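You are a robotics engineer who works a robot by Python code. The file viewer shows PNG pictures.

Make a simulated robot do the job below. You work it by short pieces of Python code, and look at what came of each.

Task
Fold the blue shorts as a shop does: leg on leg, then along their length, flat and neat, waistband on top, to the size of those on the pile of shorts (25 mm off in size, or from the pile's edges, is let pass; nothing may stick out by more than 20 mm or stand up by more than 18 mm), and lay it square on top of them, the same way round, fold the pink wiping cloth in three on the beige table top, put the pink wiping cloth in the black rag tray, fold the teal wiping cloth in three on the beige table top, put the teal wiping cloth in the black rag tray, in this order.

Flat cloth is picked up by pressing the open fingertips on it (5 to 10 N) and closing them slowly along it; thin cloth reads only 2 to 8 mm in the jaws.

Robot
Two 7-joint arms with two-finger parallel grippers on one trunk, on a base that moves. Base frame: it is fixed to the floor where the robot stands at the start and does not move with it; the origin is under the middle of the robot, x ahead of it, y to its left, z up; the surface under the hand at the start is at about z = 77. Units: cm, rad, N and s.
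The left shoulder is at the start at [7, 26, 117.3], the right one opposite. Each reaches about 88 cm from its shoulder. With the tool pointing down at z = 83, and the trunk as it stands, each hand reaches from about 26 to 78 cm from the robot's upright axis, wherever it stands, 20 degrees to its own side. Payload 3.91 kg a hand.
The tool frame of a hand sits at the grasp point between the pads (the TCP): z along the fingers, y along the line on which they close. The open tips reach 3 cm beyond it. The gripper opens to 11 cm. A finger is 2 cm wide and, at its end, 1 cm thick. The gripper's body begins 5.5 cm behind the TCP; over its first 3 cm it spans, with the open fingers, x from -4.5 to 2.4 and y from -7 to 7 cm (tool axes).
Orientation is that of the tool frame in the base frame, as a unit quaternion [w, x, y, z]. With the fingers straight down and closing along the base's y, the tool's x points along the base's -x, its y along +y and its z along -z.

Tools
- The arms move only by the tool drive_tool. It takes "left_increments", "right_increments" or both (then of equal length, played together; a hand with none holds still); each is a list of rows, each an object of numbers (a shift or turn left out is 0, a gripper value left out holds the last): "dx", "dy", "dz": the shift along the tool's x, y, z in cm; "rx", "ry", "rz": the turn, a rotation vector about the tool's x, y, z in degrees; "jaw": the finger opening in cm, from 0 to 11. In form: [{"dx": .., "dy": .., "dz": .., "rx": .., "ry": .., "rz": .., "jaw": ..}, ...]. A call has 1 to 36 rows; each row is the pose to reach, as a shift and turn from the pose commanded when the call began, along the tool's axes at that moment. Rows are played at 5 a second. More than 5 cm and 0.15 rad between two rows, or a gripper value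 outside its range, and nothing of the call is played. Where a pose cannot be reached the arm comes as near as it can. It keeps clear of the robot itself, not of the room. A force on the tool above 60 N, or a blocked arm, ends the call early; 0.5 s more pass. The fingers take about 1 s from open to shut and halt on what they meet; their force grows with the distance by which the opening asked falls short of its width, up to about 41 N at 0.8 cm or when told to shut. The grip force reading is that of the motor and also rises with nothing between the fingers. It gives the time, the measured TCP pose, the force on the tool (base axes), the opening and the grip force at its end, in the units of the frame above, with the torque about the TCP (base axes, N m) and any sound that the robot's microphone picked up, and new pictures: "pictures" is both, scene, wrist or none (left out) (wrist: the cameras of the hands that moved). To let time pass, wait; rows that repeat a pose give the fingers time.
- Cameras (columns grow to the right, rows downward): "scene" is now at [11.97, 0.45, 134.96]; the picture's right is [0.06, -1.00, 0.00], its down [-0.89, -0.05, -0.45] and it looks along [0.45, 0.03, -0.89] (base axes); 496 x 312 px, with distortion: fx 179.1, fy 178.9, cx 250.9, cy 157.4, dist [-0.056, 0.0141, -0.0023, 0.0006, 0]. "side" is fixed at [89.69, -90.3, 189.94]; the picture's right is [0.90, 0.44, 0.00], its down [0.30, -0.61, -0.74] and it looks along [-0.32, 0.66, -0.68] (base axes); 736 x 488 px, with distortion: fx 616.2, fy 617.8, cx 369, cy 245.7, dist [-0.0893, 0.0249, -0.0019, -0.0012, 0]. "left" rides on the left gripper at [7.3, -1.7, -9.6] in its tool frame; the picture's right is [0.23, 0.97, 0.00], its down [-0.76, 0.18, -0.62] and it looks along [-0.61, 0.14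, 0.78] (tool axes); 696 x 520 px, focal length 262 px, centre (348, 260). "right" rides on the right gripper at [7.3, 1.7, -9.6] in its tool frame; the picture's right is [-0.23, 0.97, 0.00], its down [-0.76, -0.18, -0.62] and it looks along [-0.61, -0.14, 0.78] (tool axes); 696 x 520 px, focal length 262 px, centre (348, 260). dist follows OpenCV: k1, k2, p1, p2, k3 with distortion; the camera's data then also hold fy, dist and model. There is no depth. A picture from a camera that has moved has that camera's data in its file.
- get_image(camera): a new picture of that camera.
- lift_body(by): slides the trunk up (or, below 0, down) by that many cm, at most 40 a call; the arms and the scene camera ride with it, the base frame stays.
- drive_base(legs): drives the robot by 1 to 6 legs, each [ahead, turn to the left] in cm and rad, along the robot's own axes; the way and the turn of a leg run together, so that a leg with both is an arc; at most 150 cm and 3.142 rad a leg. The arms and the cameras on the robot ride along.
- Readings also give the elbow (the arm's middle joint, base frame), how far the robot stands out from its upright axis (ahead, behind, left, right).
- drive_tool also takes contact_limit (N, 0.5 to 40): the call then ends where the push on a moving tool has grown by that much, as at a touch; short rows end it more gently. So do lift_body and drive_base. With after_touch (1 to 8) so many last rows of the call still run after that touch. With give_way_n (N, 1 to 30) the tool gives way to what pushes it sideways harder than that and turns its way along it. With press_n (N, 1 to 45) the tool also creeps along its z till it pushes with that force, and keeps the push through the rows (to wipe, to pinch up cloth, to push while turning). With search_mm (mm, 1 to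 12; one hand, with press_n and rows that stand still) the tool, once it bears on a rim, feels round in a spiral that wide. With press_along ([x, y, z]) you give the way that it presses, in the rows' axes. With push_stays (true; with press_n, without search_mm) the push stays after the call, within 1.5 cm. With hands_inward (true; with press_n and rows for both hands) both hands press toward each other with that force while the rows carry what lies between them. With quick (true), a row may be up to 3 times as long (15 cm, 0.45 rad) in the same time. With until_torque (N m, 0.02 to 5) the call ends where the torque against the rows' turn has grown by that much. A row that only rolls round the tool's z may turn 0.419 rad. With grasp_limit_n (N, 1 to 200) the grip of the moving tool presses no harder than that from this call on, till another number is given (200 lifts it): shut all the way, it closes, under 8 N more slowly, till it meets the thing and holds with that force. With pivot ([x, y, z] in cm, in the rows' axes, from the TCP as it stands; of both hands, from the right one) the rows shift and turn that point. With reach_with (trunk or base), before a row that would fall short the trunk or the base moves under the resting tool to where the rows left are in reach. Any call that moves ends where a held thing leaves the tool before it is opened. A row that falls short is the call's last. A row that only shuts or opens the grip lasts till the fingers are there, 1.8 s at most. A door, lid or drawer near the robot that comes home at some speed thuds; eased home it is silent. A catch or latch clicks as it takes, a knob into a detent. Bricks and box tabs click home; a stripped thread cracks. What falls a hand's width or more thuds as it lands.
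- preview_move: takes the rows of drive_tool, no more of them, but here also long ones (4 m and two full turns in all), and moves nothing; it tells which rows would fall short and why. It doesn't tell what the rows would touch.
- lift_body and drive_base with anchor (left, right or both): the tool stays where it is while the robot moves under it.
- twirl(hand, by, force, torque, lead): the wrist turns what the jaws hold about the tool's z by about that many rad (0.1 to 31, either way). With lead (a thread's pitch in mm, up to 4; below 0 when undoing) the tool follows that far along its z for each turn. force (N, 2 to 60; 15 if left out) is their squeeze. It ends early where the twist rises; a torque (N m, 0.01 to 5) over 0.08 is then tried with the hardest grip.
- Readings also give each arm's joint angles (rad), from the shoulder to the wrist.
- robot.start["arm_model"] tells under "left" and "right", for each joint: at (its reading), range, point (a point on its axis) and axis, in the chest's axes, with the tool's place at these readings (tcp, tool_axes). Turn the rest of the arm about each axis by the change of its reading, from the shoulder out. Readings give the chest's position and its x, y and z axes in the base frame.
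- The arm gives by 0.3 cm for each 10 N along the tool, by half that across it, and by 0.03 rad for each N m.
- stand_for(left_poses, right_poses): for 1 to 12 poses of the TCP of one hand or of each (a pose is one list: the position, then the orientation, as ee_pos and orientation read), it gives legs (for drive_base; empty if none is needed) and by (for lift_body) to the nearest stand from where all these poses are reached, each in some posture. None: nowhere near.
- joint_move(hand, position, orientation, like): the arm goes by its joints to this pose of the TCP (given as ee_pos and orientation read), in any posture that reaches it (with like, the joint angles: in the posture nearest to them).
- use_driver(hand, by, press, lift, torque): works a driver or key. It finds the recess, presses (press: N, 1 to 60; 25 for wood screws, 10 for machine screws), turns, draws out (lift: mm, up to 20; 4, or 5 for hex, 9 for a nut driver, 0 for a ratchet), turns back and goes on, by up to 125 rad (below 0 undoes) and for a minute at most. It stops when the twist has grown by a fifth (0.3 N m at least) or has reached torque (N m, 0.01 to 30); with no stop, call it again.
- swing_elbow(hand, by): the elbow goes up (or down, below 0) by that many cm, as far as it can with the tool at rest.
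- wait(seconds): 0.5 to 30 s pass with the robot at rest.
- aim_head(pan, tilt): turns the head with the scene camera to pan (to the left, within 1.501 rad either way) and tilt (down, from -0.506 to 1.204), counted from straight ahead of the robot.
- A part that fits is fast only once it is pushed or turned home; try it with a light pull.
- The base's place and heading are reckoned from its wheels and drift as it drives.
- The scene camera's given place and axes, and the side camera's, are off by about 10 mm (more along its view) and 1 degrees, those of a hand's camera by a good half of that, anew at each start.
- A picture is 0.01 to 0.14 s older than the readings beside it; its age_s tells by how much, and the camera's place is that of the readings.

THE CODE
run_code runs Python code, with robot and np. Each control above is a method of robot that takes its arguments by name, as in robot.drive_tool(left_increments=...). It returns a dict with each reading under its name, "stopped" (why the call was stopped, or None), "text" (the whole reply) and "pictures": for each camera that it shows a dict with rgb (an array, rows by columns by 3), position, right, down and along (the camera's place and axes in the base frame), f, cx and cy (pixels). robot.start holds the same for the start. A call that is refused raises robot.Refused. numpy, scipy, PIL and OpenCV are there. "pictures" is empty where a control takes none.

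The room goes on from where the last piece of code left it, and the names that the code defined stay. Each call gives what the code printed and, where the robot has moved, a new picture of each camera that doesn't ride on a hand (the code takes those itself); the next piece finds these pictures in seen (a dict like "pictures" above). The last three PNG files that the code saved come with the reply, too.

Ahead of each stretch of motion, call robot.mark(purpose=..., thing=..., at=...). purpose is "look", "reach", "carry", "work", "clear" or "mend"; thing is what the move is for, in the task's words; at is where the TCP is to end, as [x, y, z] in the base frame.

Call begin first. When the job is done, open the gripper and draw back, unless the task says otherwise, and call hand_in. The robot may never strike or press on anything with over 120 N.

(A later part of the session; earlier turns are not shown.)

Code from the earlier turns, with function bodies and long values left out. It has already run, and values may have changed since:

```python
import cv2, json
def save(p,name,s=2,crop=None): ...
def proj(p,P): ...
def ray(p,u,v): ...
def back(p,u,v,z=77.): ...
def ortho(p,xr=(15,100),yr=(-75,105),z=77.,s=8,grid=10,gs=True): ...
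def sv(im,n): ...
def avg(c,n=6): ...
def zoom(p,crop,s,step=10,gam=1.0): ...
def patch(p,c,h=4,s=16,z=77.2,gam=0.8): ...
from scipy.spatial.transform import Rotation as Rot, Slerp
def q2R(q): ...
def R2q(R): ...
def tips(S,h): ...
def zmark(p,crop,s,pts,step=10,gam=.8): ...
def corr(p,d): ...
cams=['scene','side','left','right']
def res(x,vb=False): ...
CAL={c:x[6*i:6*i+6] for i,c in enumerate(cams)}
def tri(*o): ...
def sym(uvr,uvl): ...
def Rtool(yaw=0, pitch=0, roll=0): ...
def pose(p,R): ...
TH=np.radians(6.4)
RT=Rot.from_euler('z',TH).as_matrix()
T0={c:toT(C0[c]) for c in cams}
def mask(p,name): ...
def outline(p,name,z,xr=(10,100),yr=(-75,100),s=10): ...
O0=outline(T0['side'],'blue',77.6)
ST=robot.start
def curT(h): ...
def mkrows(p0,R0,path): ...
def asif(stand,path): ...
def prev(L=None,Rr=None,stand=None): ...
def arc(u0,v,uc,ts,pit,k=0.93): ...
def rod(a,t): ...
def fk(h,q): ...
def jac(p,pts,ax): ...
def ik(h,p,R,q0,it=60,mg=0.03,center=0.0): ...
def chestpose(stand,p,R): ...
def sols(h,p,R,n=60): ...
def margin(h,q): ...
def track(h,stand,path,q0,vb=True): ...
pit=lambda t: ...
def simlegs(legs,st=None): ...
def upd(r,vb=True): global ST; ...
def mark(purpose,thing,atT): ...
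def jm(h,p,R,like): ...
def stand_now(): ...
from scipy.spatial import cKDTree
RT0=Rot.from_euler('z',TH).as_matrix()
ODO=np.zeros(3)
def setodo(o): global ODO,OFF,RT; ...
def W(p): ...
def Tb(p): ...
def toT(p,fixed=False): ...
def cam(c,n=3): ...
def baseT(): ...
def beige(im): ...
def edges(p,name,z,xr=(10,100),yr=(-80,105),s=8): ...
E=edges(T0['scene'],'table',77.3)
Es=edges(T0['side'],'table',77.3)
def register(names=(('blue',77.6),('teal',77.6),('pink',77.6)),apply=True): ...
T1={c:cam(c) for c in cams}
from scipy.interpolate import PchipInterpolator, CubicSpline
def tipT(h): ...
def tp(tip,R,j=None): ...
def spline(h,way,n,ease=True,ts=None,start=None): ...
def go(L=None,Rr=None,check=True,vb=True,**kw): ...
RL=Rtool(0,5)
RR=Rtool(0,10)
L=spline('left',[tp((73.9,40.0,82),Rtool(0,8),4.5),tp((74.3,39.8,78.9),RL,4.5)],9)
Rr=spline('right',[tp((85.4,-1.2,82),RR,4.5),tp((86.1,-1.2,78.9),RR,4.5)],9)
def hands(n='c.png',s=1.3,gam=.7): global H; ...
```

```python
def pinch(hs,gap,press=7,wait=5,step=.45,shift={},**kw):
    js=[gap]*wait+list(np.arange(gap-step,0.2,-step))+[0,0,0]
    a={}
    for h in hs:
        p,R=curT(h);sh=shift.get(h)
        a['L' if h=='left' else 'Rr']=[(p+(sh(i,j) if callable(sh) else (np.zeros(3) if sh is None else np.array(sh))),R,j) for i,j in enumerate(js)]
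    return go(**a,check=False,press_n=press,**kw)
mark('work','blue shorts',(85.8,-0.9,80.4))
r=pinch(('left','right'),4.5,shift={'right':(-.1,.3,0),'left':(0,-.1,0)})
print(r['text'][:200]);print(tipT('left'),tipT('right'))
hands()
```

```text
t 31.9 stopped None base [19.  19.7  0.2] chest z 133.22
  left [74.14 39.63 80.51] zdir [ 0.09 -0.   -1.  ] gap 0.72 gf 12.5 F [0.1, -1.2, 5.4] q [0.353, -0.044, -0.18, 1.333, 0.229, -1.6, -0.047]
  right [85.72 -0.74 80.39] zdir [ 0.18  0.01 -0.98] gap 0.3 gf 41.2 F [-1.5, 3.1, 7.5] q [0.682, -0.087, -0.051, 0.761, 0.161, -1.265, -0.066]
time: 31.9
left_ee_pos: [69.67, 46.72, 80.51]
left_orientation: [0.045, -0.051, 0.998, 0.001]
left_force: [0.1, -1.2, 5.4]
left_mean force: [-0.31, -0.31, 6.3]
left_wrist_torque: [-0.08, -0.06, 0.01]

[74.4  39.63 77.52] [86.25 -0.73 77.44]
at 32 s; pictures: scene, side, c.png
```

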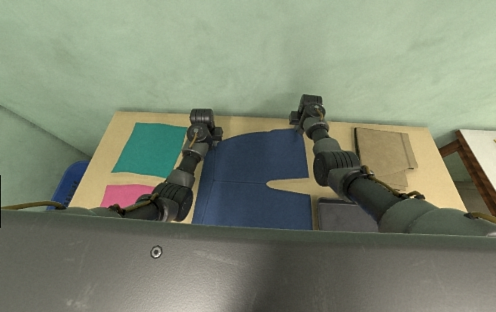

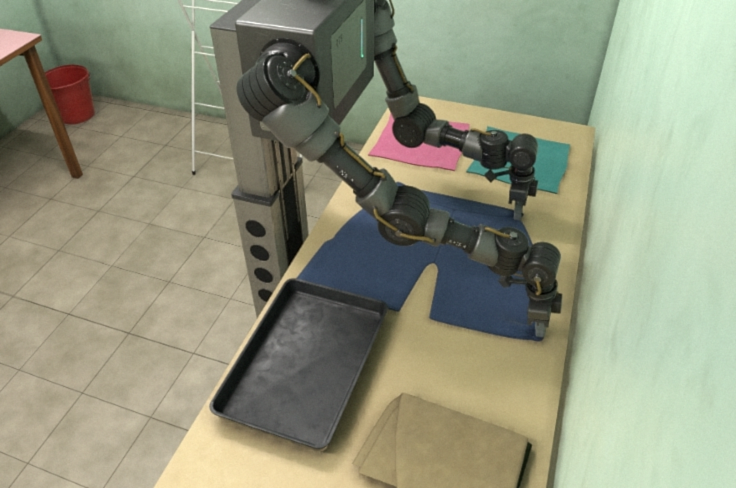

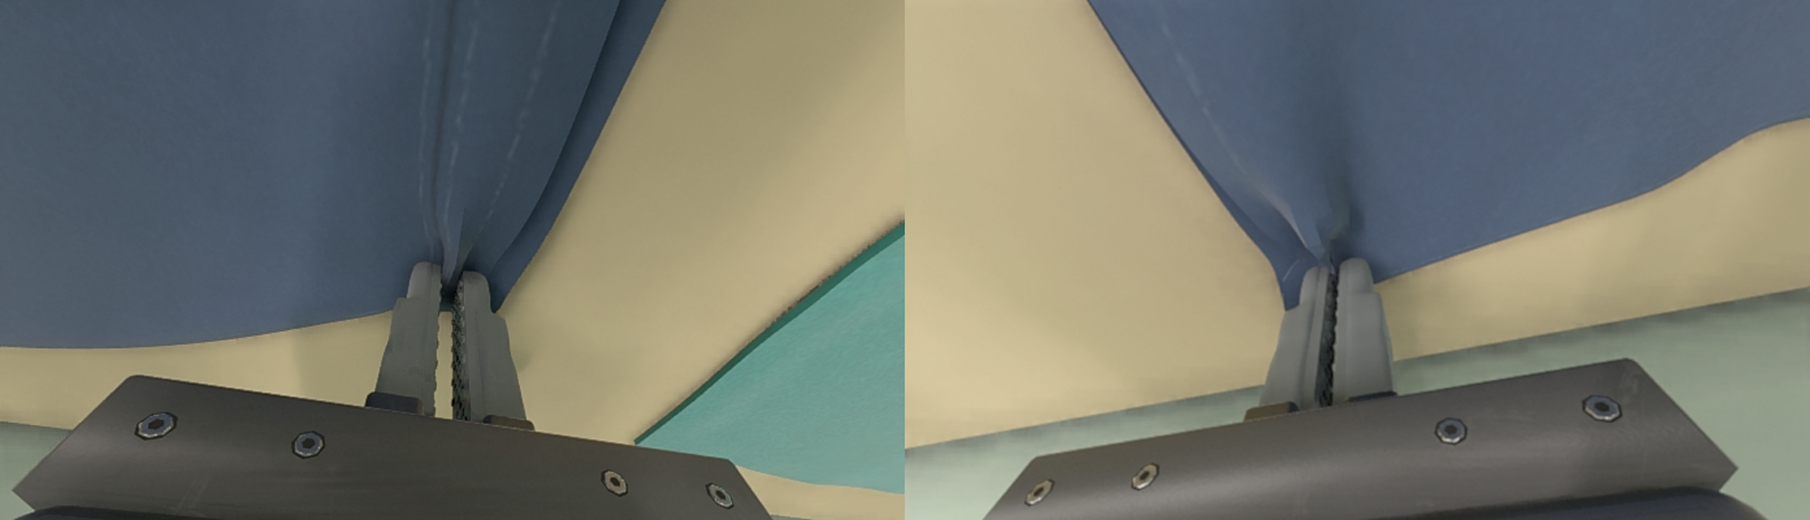

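```python
print(r['text'])
def draw(im,P,xr,yr,s,col=(255,0,0)):
    for u,v in P: 
        y=int(round((xr[1]-u)*s));x=int(round((yr[1]-v)*s))
        if 0<=y<im.shape[0] and 0<=x<im.shape[1]: im[y,x]=col
    return im
def top(c,xr,yr,z=77.6,s=12,ref=None,gam=.75,grid=5):
    im=ortho(cam(c) if isinstance(c,str) else c,xr,yr,z=z,s=s,grid=grid);im=(255*(im/255.)**gam).astype(np.uint8)
    return draw(im,ref,xr,yr,s) if ref is not None else im
sv(np.hstack([top('side',(18,95),(-12,50),ref=O0),top('scene',(18,95),(-12,50),ref=O0)]),'a.png')
sv(np.hstack([zoom(H['left'],(280,120,420,280),6,20,.55),zoom(H['right'],(260,120,400,280),6,20,.55)]),'b.png')
```

```text
time: 31.9
left_ee_pos: [69.67, 46.72, 80.51]
left_orientation: [0.045, -0.051, 0.998, 0.001]
left_force: [0.1, -1.2, 5.4]
left_mean force: [-0.31, -0.31, 6.3]
left_wrist_torque: [-0.08, -0.06, 0.01]
left_finger_gap: 0.72
left_finger_force: 12.5
left_joint angles: [0.353, -0.044, -0.18, 1.333, 0.229, -1.6, -0.047]
left_elbow: [37.1, 47.2, 98.8]
right_ee_pos: [85.35, 7.75, 80.39]
right_orientation: [0.089, -0.054, 0.995, 0.007]
right_force: [-1.5, 3.1, 7.5]
right_mean force: [-1.18, 2.05, 6.1]
right_wrist_torque: [0.04, 0.04, 0.04]
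right_finger_gap: 0.3
right_finger_force: 41.2
right_joint angles: [0.682, -0.087, -0.051, 0.761, 0.161, -1.265, -0.066]
right_elbow: [52.3, 2.2, 105.9]
left joints allow a turn about the tool's z of: [5.76, -2.269]
right joints allow a turn about the tool's z of: [4.363, -4.538]
trunk travel left (down, up): [-84.2, 9.8]
robot x, y, heading: [16.89, 21.25, 0.107]
stands out: [70.0, 28.0, 32.0, 32.0]
chest position: [16.74, 21.09, 133.22]
chest axes: [[0.9942, 0.1073, 0.0015], [-0.1073, 0.9942, -0.0002], [-0.0015, 0.0, 1.0]]
head pan, tilt: [0.061, 1.105]
at 32 s; pictures: a.png, b.png
```

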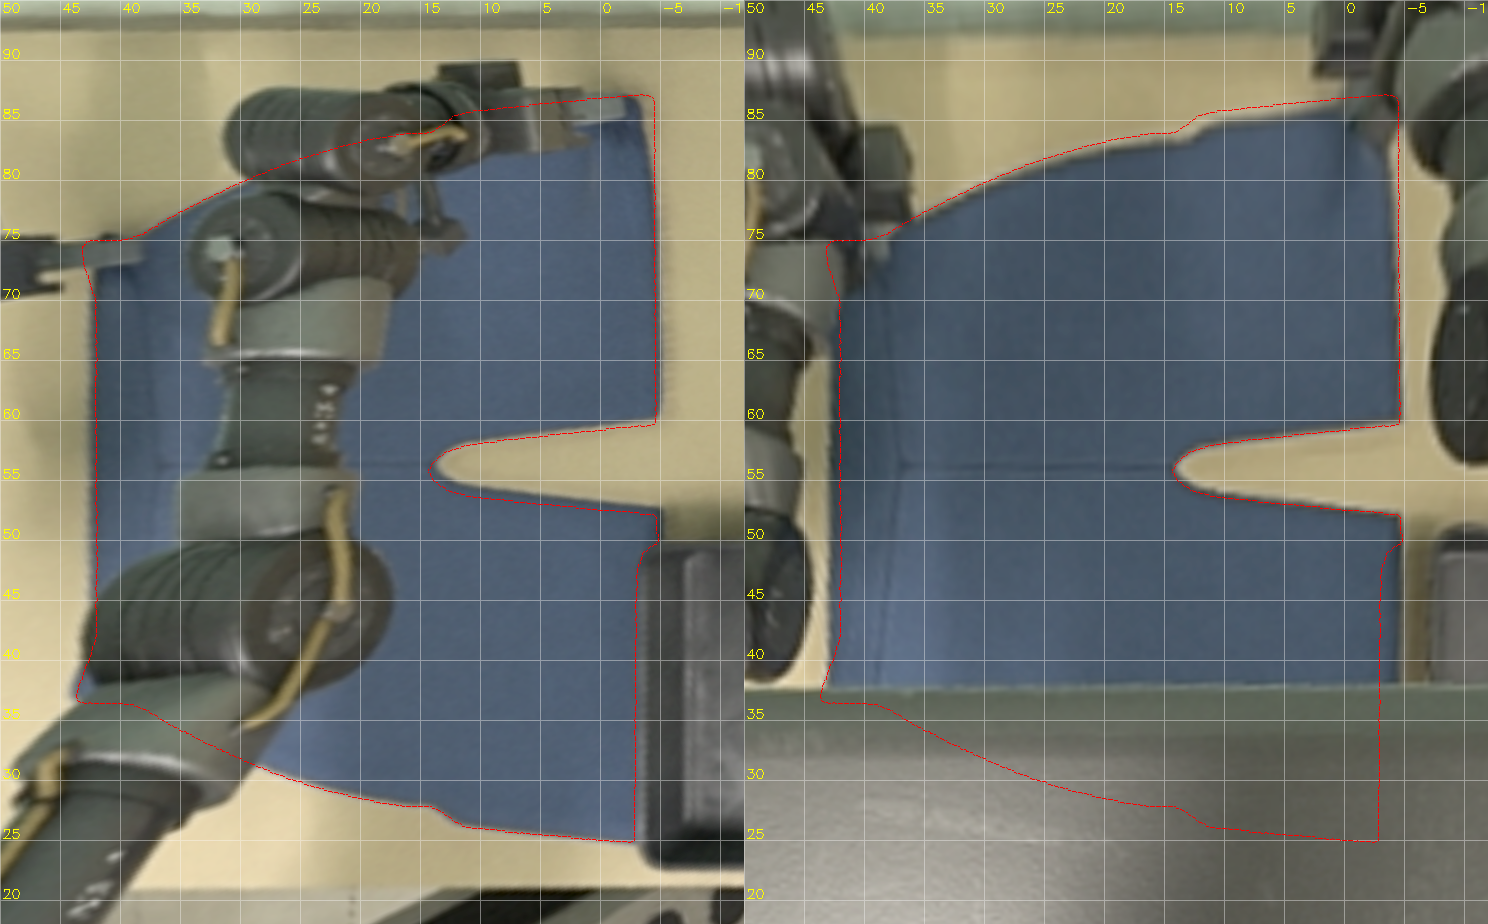

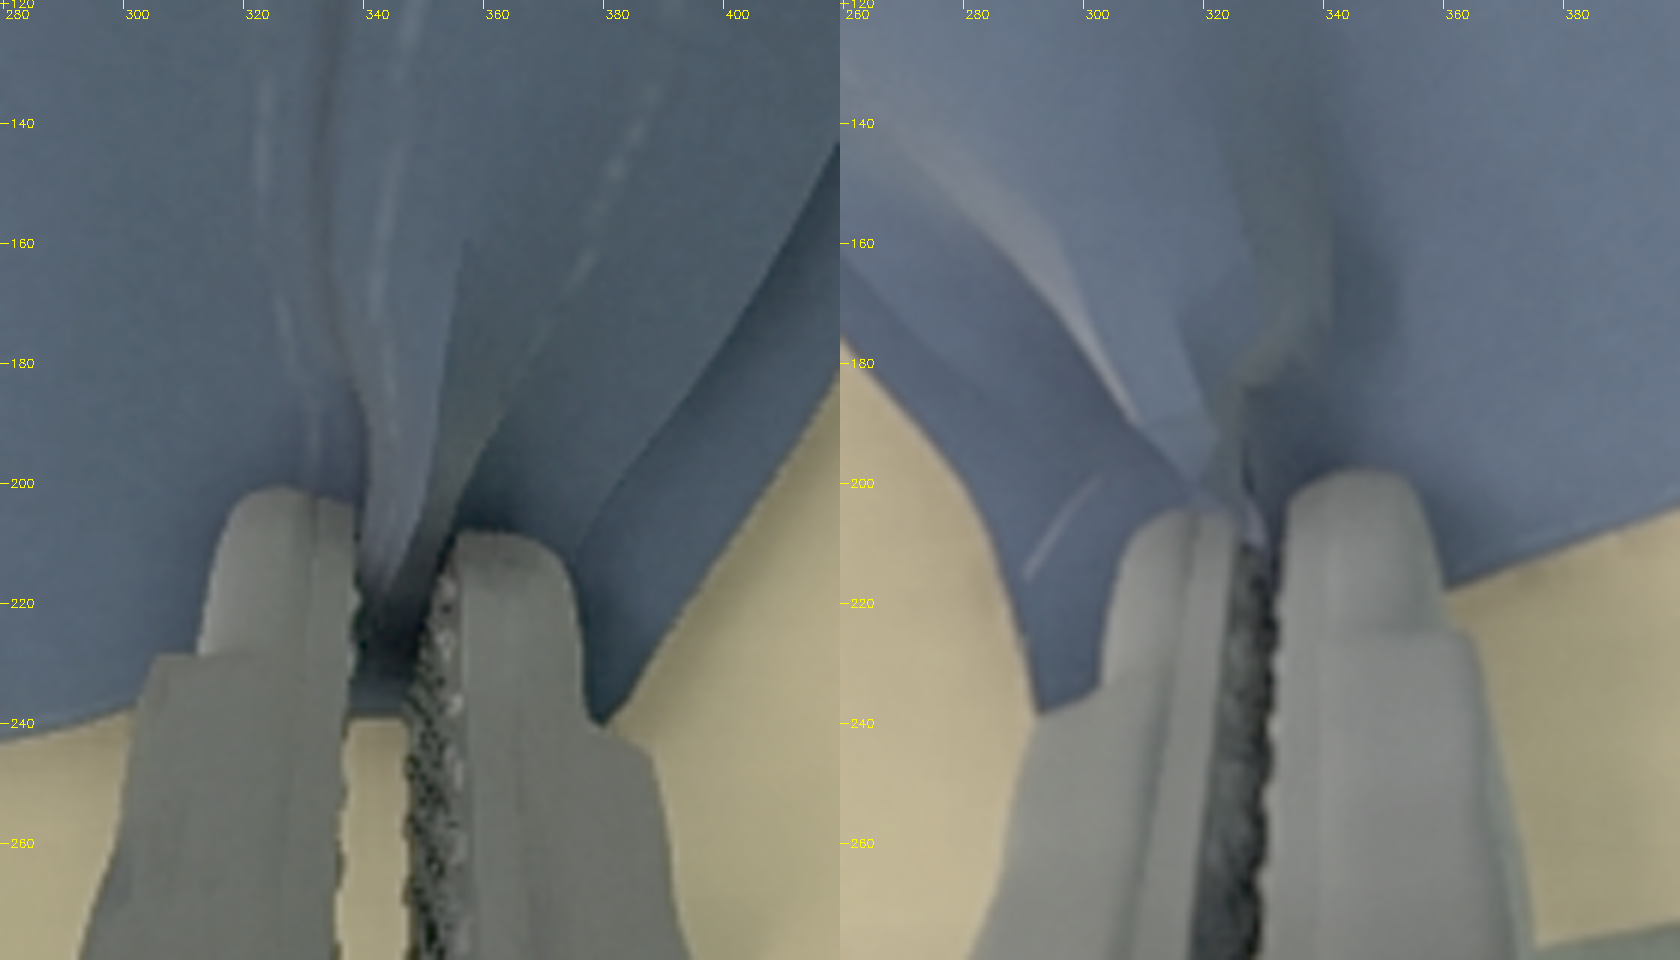

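```python
UC=55.9
def plan1(D,endp=35,midp=45):
    out={}
    for h,u0,v,p0 in(('left',74.4,39.5,5),('right',86.25,-0.7,10)):
        r=u0-UC;t1=np.arccos(D/2/(r*.97));k=.93 if h=='left' else .89
        A=[];B=[]
        for s in(.12,.35,.68,1):
            t=t1*s;A.append(tp((UC+r*(1-.03*s)*np.cos(t),v,77.5+k*r*np.sin(t)),Rtool(0,p0+(midp-p0)*s),0))
        for s in(.68,.35,.12):
            t=t1*s;B.append(tp((UC-r*(1-.03*s)*np.cos(t),v,78.2+k*r*np.sin(t)),Rtool(0,endp+(midp-endp)*s),0))
        B.append(tp((UC-r,v,78.5),Rtool(0,endp),0))
        out[h]=(A,B)
    return out
for D in(24,28,31):
    pl=plan1(D);sh=lambda B:[(p+[D,0,0],R,j) for p,R,j in B]
    print(D,pl['left'][0][-1][0],pl['right'][0][-1][0],prev(pl['left'][0]+sh(pl['left'][1]),pl['right'][0]+sh(pl['right'][1]))['text'])
```

```text
24 [65.78 39.5  92.41] [ 65.78  -0.7  104.29] right hand would fall short: row 5 (row 5: joint 4 at its end (1 is at the shoulder); short by 1.2 cm and 0.0 rad; another posture of the arm reaches the last pose; with reach_with the robot looks for a place from which the rows are in reach)
28 [67.78 39.5  90.38] [ 67.78  -0.7  103.38] every row is in reach
31 [69.28 39.5  88.29] [ 69.28  -0.7  102.59] every row is in reach
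at 32 s; pictures: scene, side
```

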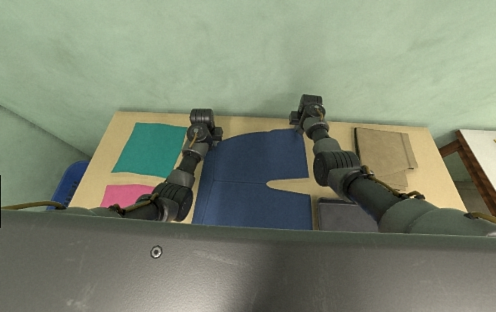

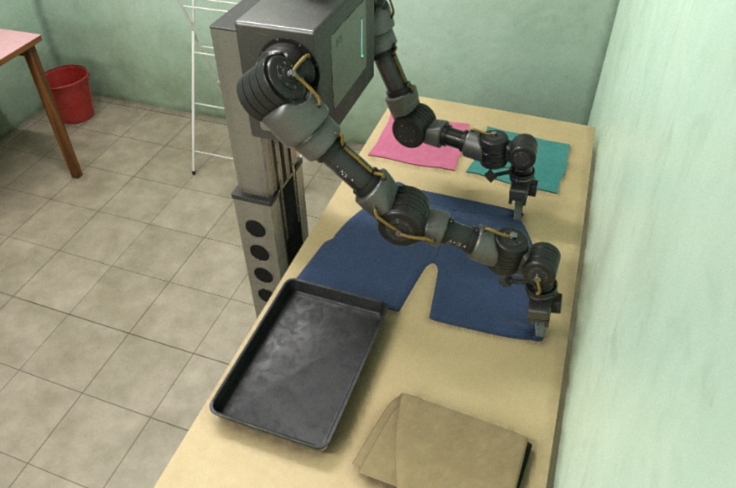

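```python
pl=plan1(28);ts=np.array([0,.16,.4,.7,1])
L=spline('left',pl['left'][0],14,ts=ts);Rr=spline('right',pl['right'][0],14,ts=ts)
L=[(p,R,0) for p,R,j in L];Rr=[(p,R,0) for p,R,j in Rr]
mark('work','blue shorts',Rr[-1][0])
r=go(L,Rr)
hands()
def sidez(n='a.png',crop=(260,120,600,400),s=4): sv(zoom(avg('side',3),crop,s,50,.7),n)
sidez()
```

```text
t 35.2 stopped None base [19.  19.7  0.2] chest z 133.25
  left [67.82 39.43 90.1 ] zdir [ 0.71  0.   -0.71] gap 0.29 gf 40.7 F [0.4, -2.6, 0.5] q [0.103, 0.377, -0.78, 2.026, 0.726, -1.208, 0.126]
  right [ 67.88  -0.62 103.04] zdir [ 0.7  -0.   -0.71] gap 0.3 gf 41.2 F [-0.5, 3.3, -1.2] q [0.293, 0.476, -0.677, 2.33, 0.18, -1.669, 0.632]
at 36 s; pictures: scene, side, c.png, a.png
```

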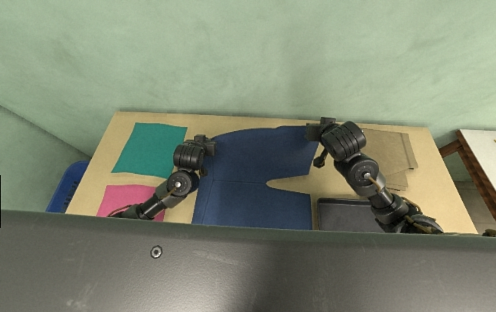

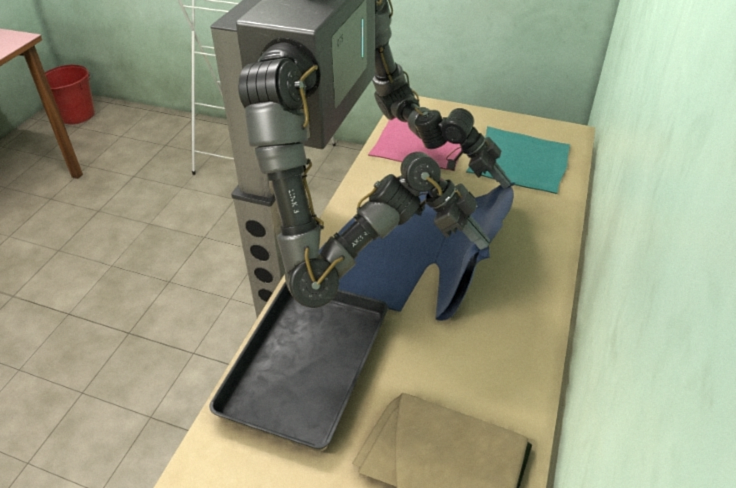

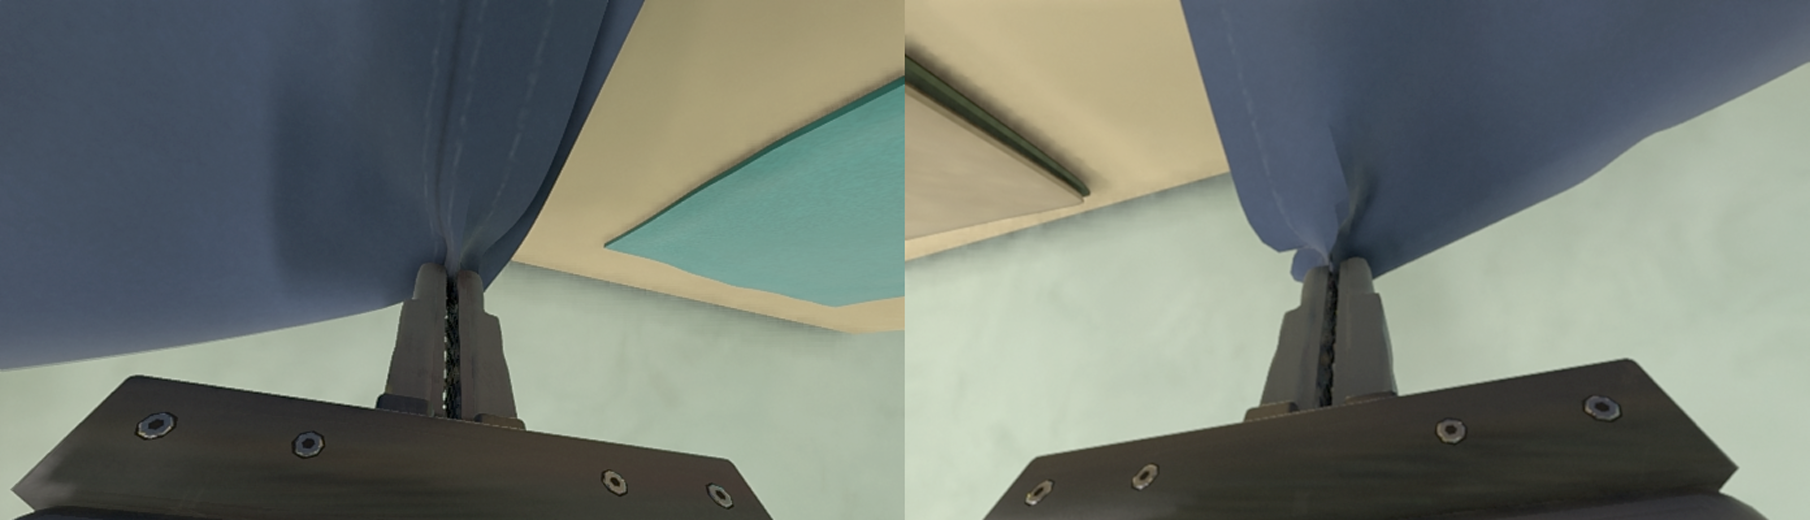

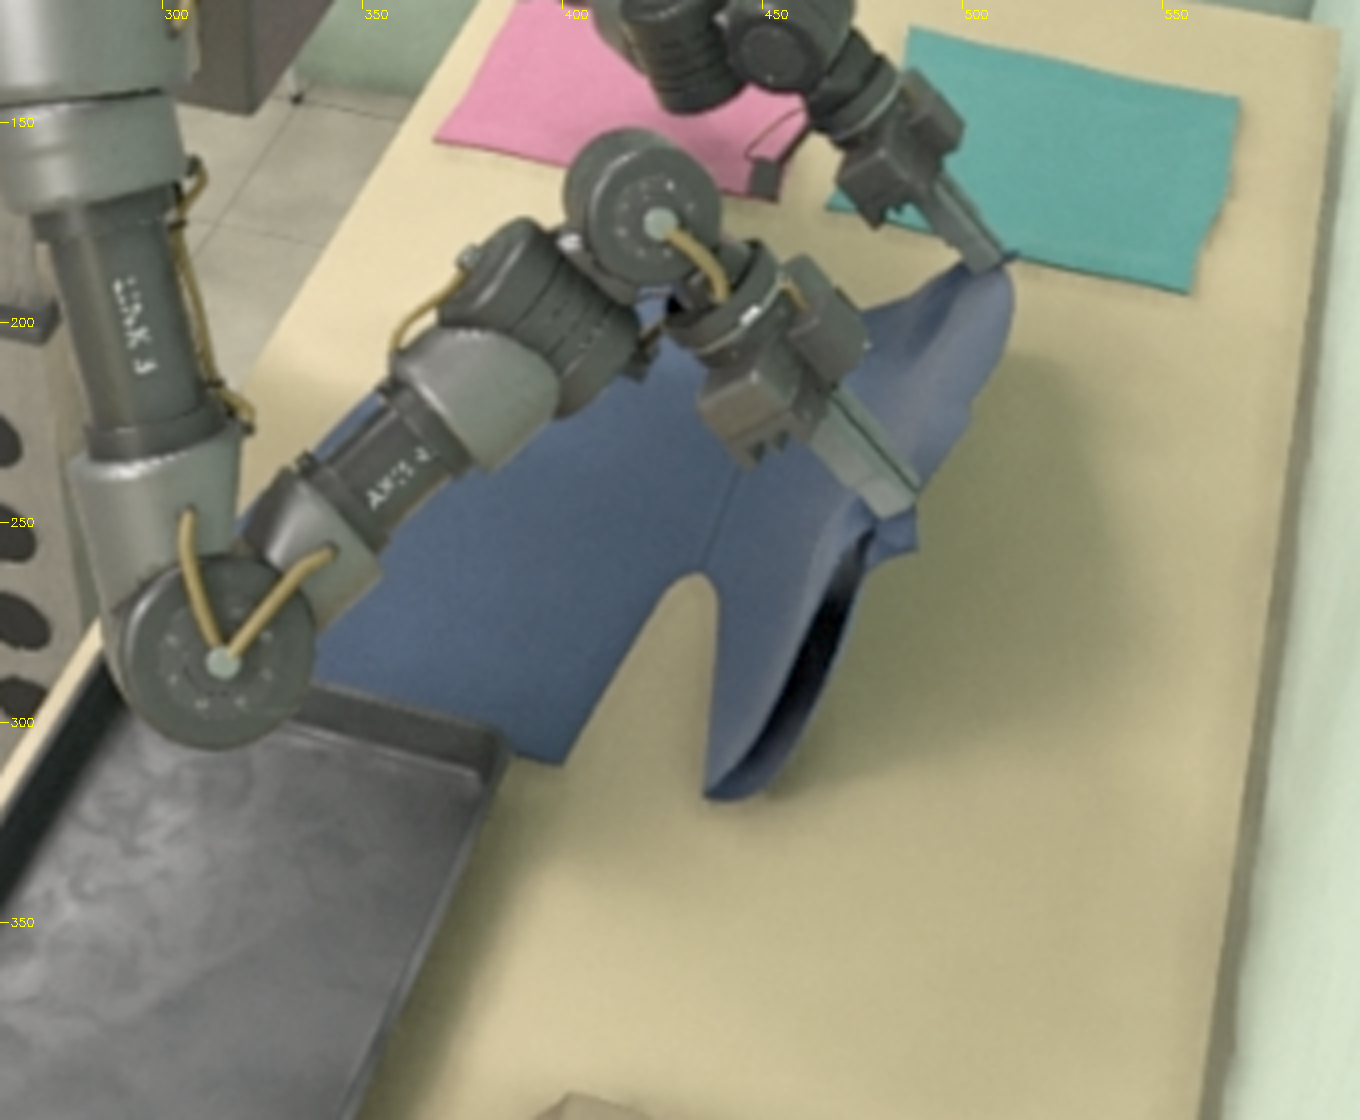

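```python
mark('work','blue shorts',(39.9,-0.7,103))
r=upd(robot.drive_base(legs=[[-28,0]]))
register(names=(('teal',77.6),('pink',77.6)));print(baseT(),tipT('left'),tipT('right'))
hands();sidez()
sv(np.hstack([top('side',(18,75),(-12,50),ref=O0),top('scene',(18,75),(-12,50),ref=O0)]),'b.png')
```

```text
t 38.2 stopped None base [-9.1 19.4  0.2] chest z 133.25
  left [40.32 39.16 89.93] zdir [ 0.7  -0.   -0.71] gap 0.29 gf 41.0 F [0.4, -2.9, 0.3] q [0.101, 0.377, -0.777, 2.026, 0.717, -1.206, 0.131]
  right [ 40.33  -0.92 102.88] zdir [ 0.7  -0.   -0.71] gap 0.3 gf 40.8 F [-0.1, 3.5, -1.4] q [0.291, 0.476, -0.675, 2.33, 0.182, -1.669, 0.63]
shift at table middle [-0.1   0.27  0.22] inliers 0.32 n [695] 8673
(np.float64(-9.18394507748939), np.float64(19.404902308008285), np.float64(0.38175516140799143)) [42.23 39.38 87.79] [ 42.39  -0.72 100.74]
at 39 s; pictures: scene, side, c.png, a.png, b.png
```

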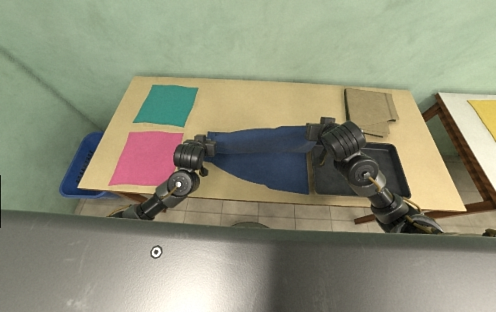

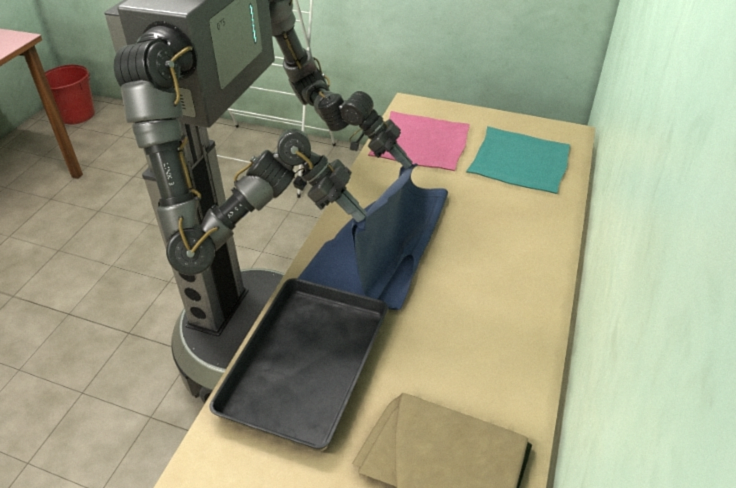

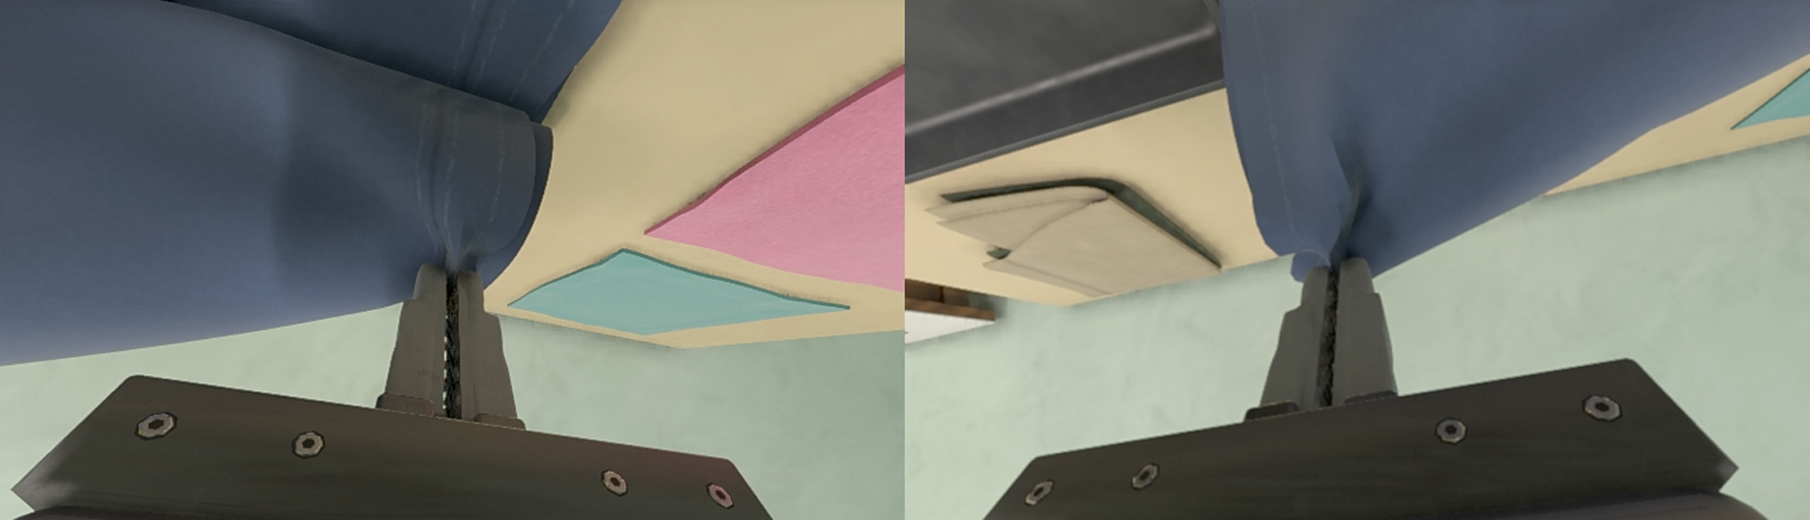

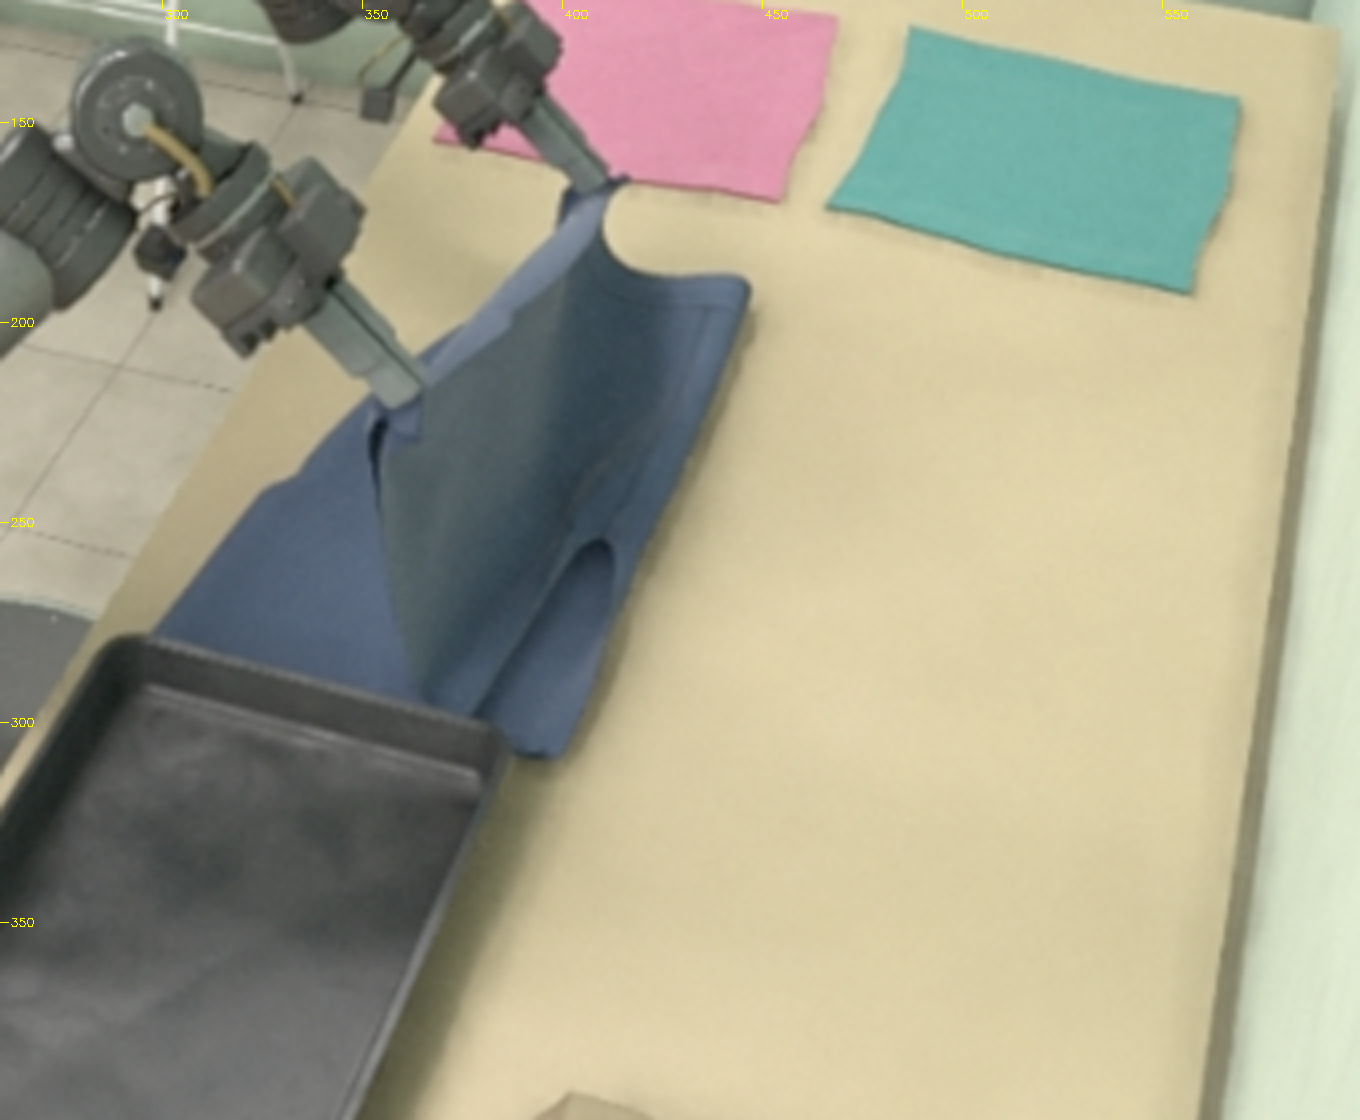

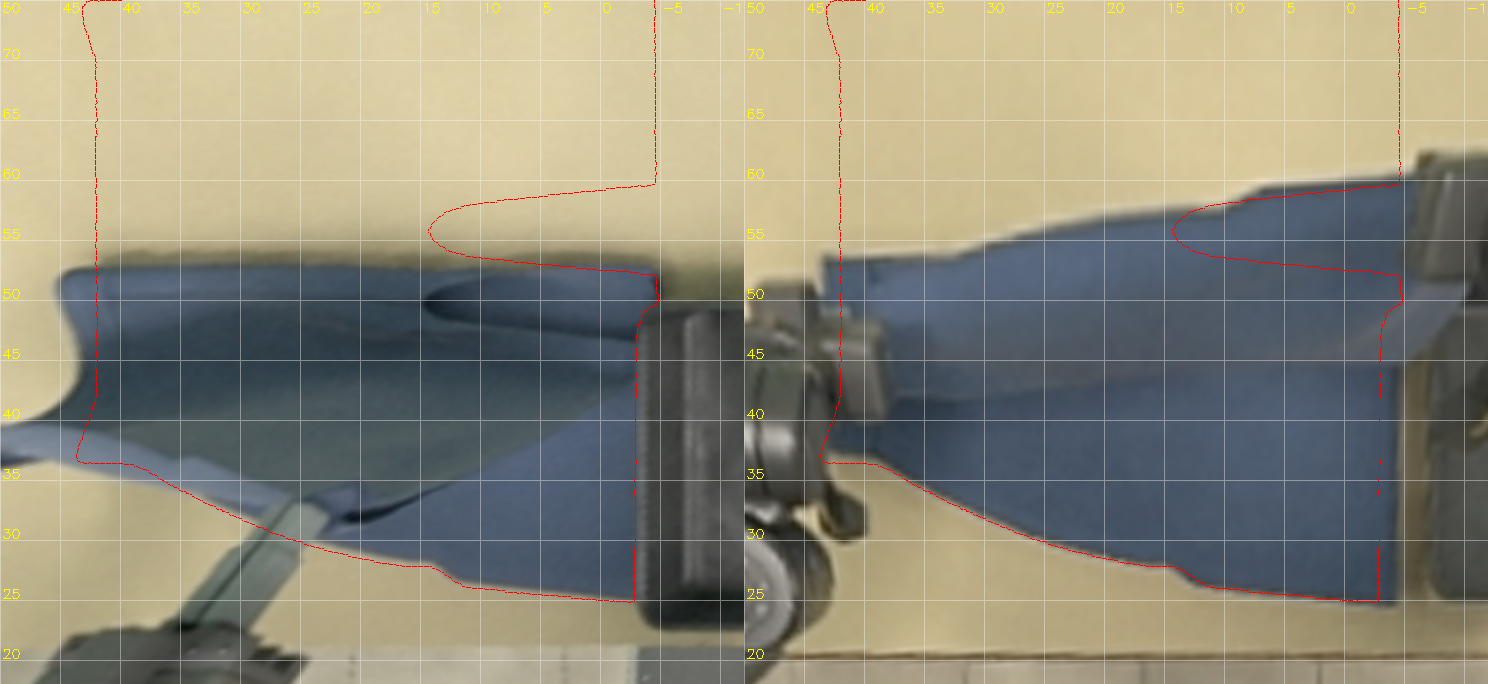

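```python
VL,VR=39.4,-0.7
def tri1(u,pit,dz=0):
    return tp((u,VL,77.5+18.5-abs(UC-u)+dz),Rtool(0,pit),0),tp((u,VR,77.5+30.3-abs(UC-u)+dz),Rtool(0,pit),0)
wp=[tri1(50,45,4.5),tri1(56,45,-.3)]
L=spline('left',[w[0] for w in wp],8);Rr=spline('right',[w[1] for w in wp],8)
L=[(p,R,0) for p,R,j in L];Rr=[(p,R,0) for p,R,j in Rr]
mark('mend','blue shorts',Rr[-1][0])
r=go(L,Rr)
sidez()
sv(np.hstack([top('side',(18,75),(-12,50),ref=O0),top('scene',(18,75),(-12,50),ref=O0)]),'b.png')
```

```text
t 41.1 stopped None base [-9.2 19.4  0.4] chest z 133.25
  left [53.74 39.36 97.81] zdir [ 0.71  0.   -0.71] gap 0.27 gf 41.0 F [0.3, -1.4, 0.0] q [0.339, 0.059, -0.34, 1.787, 0.387, -1.325, -0.049]
  right [ 53.72  -0.66 109.67] zdir [ 0.71  0.   -0.71] gap 0.3 gf 41.1 F [-0.3, 2.1, -0.6] q [0.536, 0.159, -0.405, 1.969, 0.347, -1.684, 0.091]
at 43 s; pictures: scene, side, a.png, b.png
```

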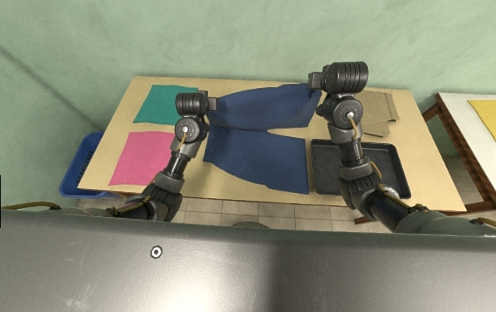

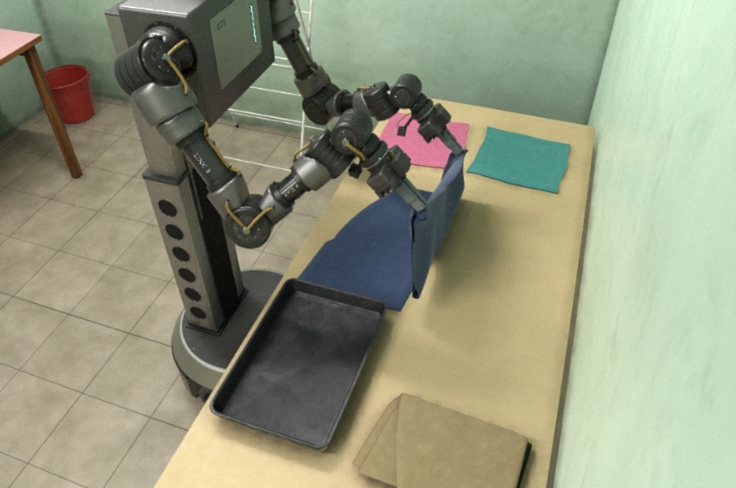

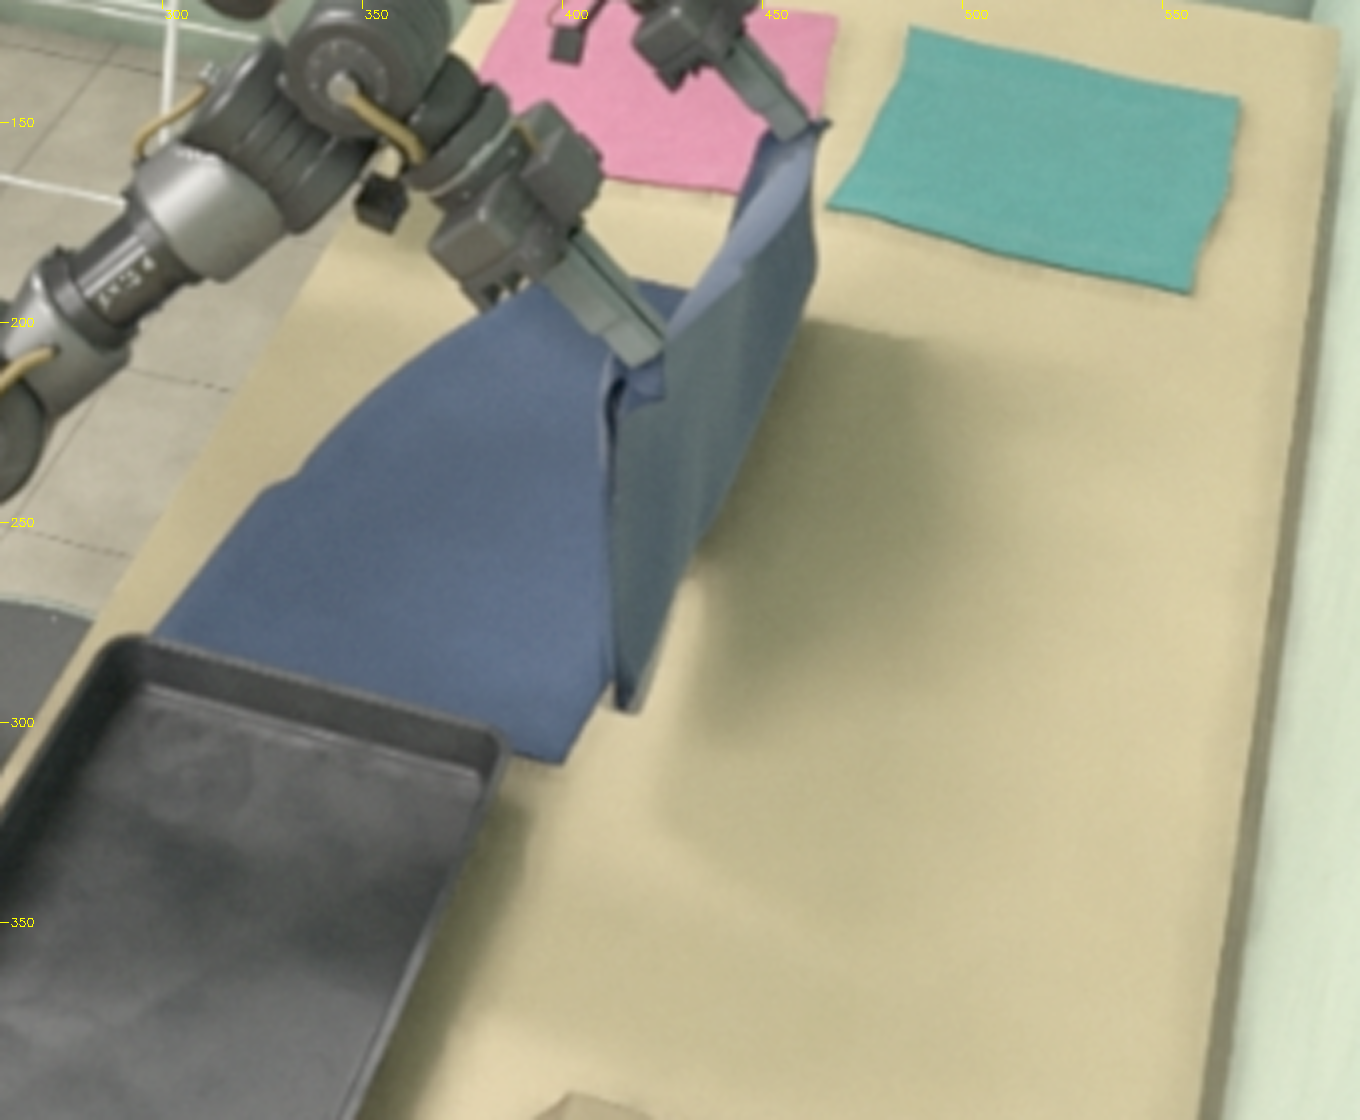

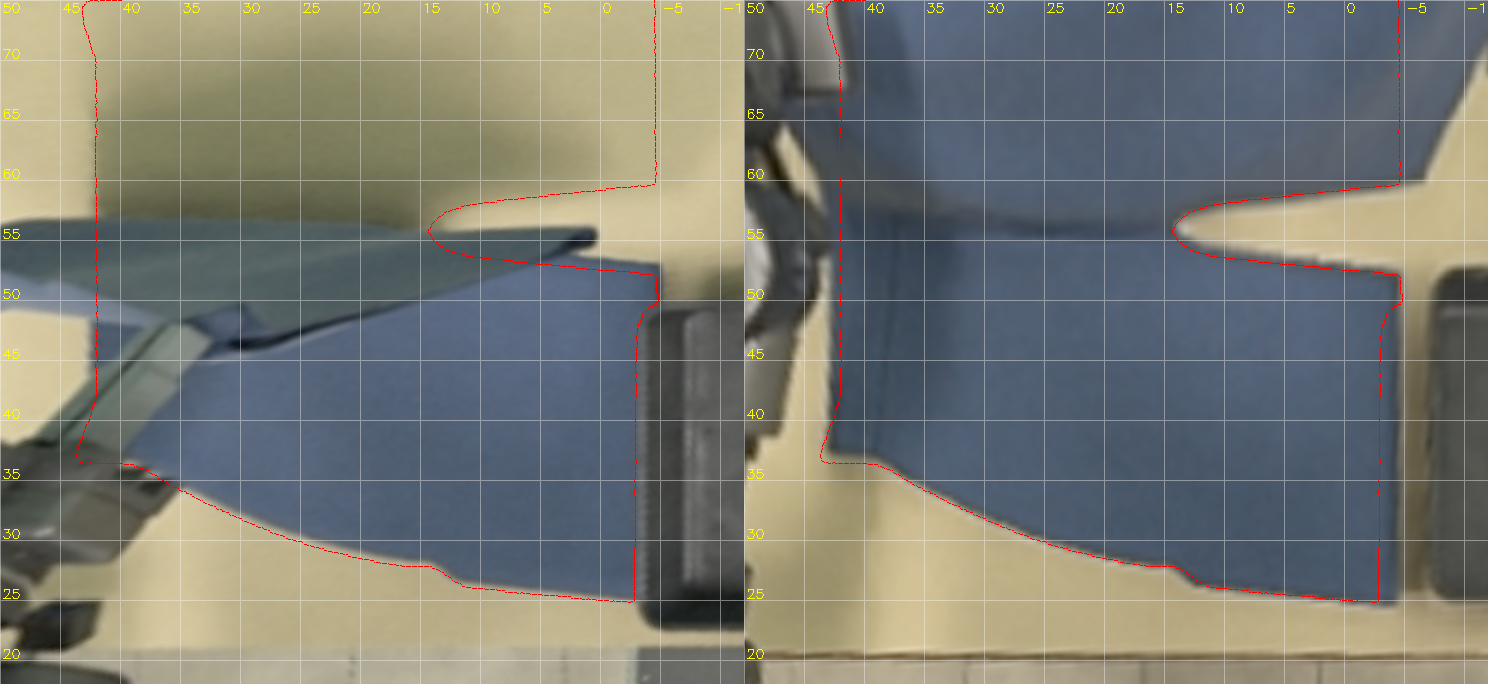

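```python
wp=[tri1(50,45,-1.0),tri1(42.5,45,-.7)]
L=spline('left',[w[0] for w in wp],10);Rr=spline('right',[w[1] for w in wp],10)
L=[(p,R,0) for p,R,j in L];Rr=[(p,R,0) for p,R,j in Rr]
mark('work','blue shorts',Rr[-1][0])
r=go(L,Rr)
sidez();hands()
sv(np.hstack([top('side',(18,75),(-12,50),ref=O0),top('scene',(18,75),(-12,50),ref=O0)]),'b.png')
```

```text
t 45.7 stopped None base [-9.2 19.4  0.4] chest z 133.25
  left [40.31 39.44 84.08] zdir [ 0.71  0.   -0.7 ] gap 0.27 gf 41.0 F [0.6, -1.5, 0.2] q [-0.084, 0.117, -0.398, 1.855, 0.401, -0.958, 0.009]
  right [40.23 -0.73 95.72] zdir [ 0.71  0.   -0.71] gap 0.3 gf 41.1 F [-0.3, 2.1, -0.5] q [0.424, 0.67, -1.089, 2.18, 0.325, -1.428, 0.885]
at 46 s; pictures: scene, side, a.png, c.png, b.png
```

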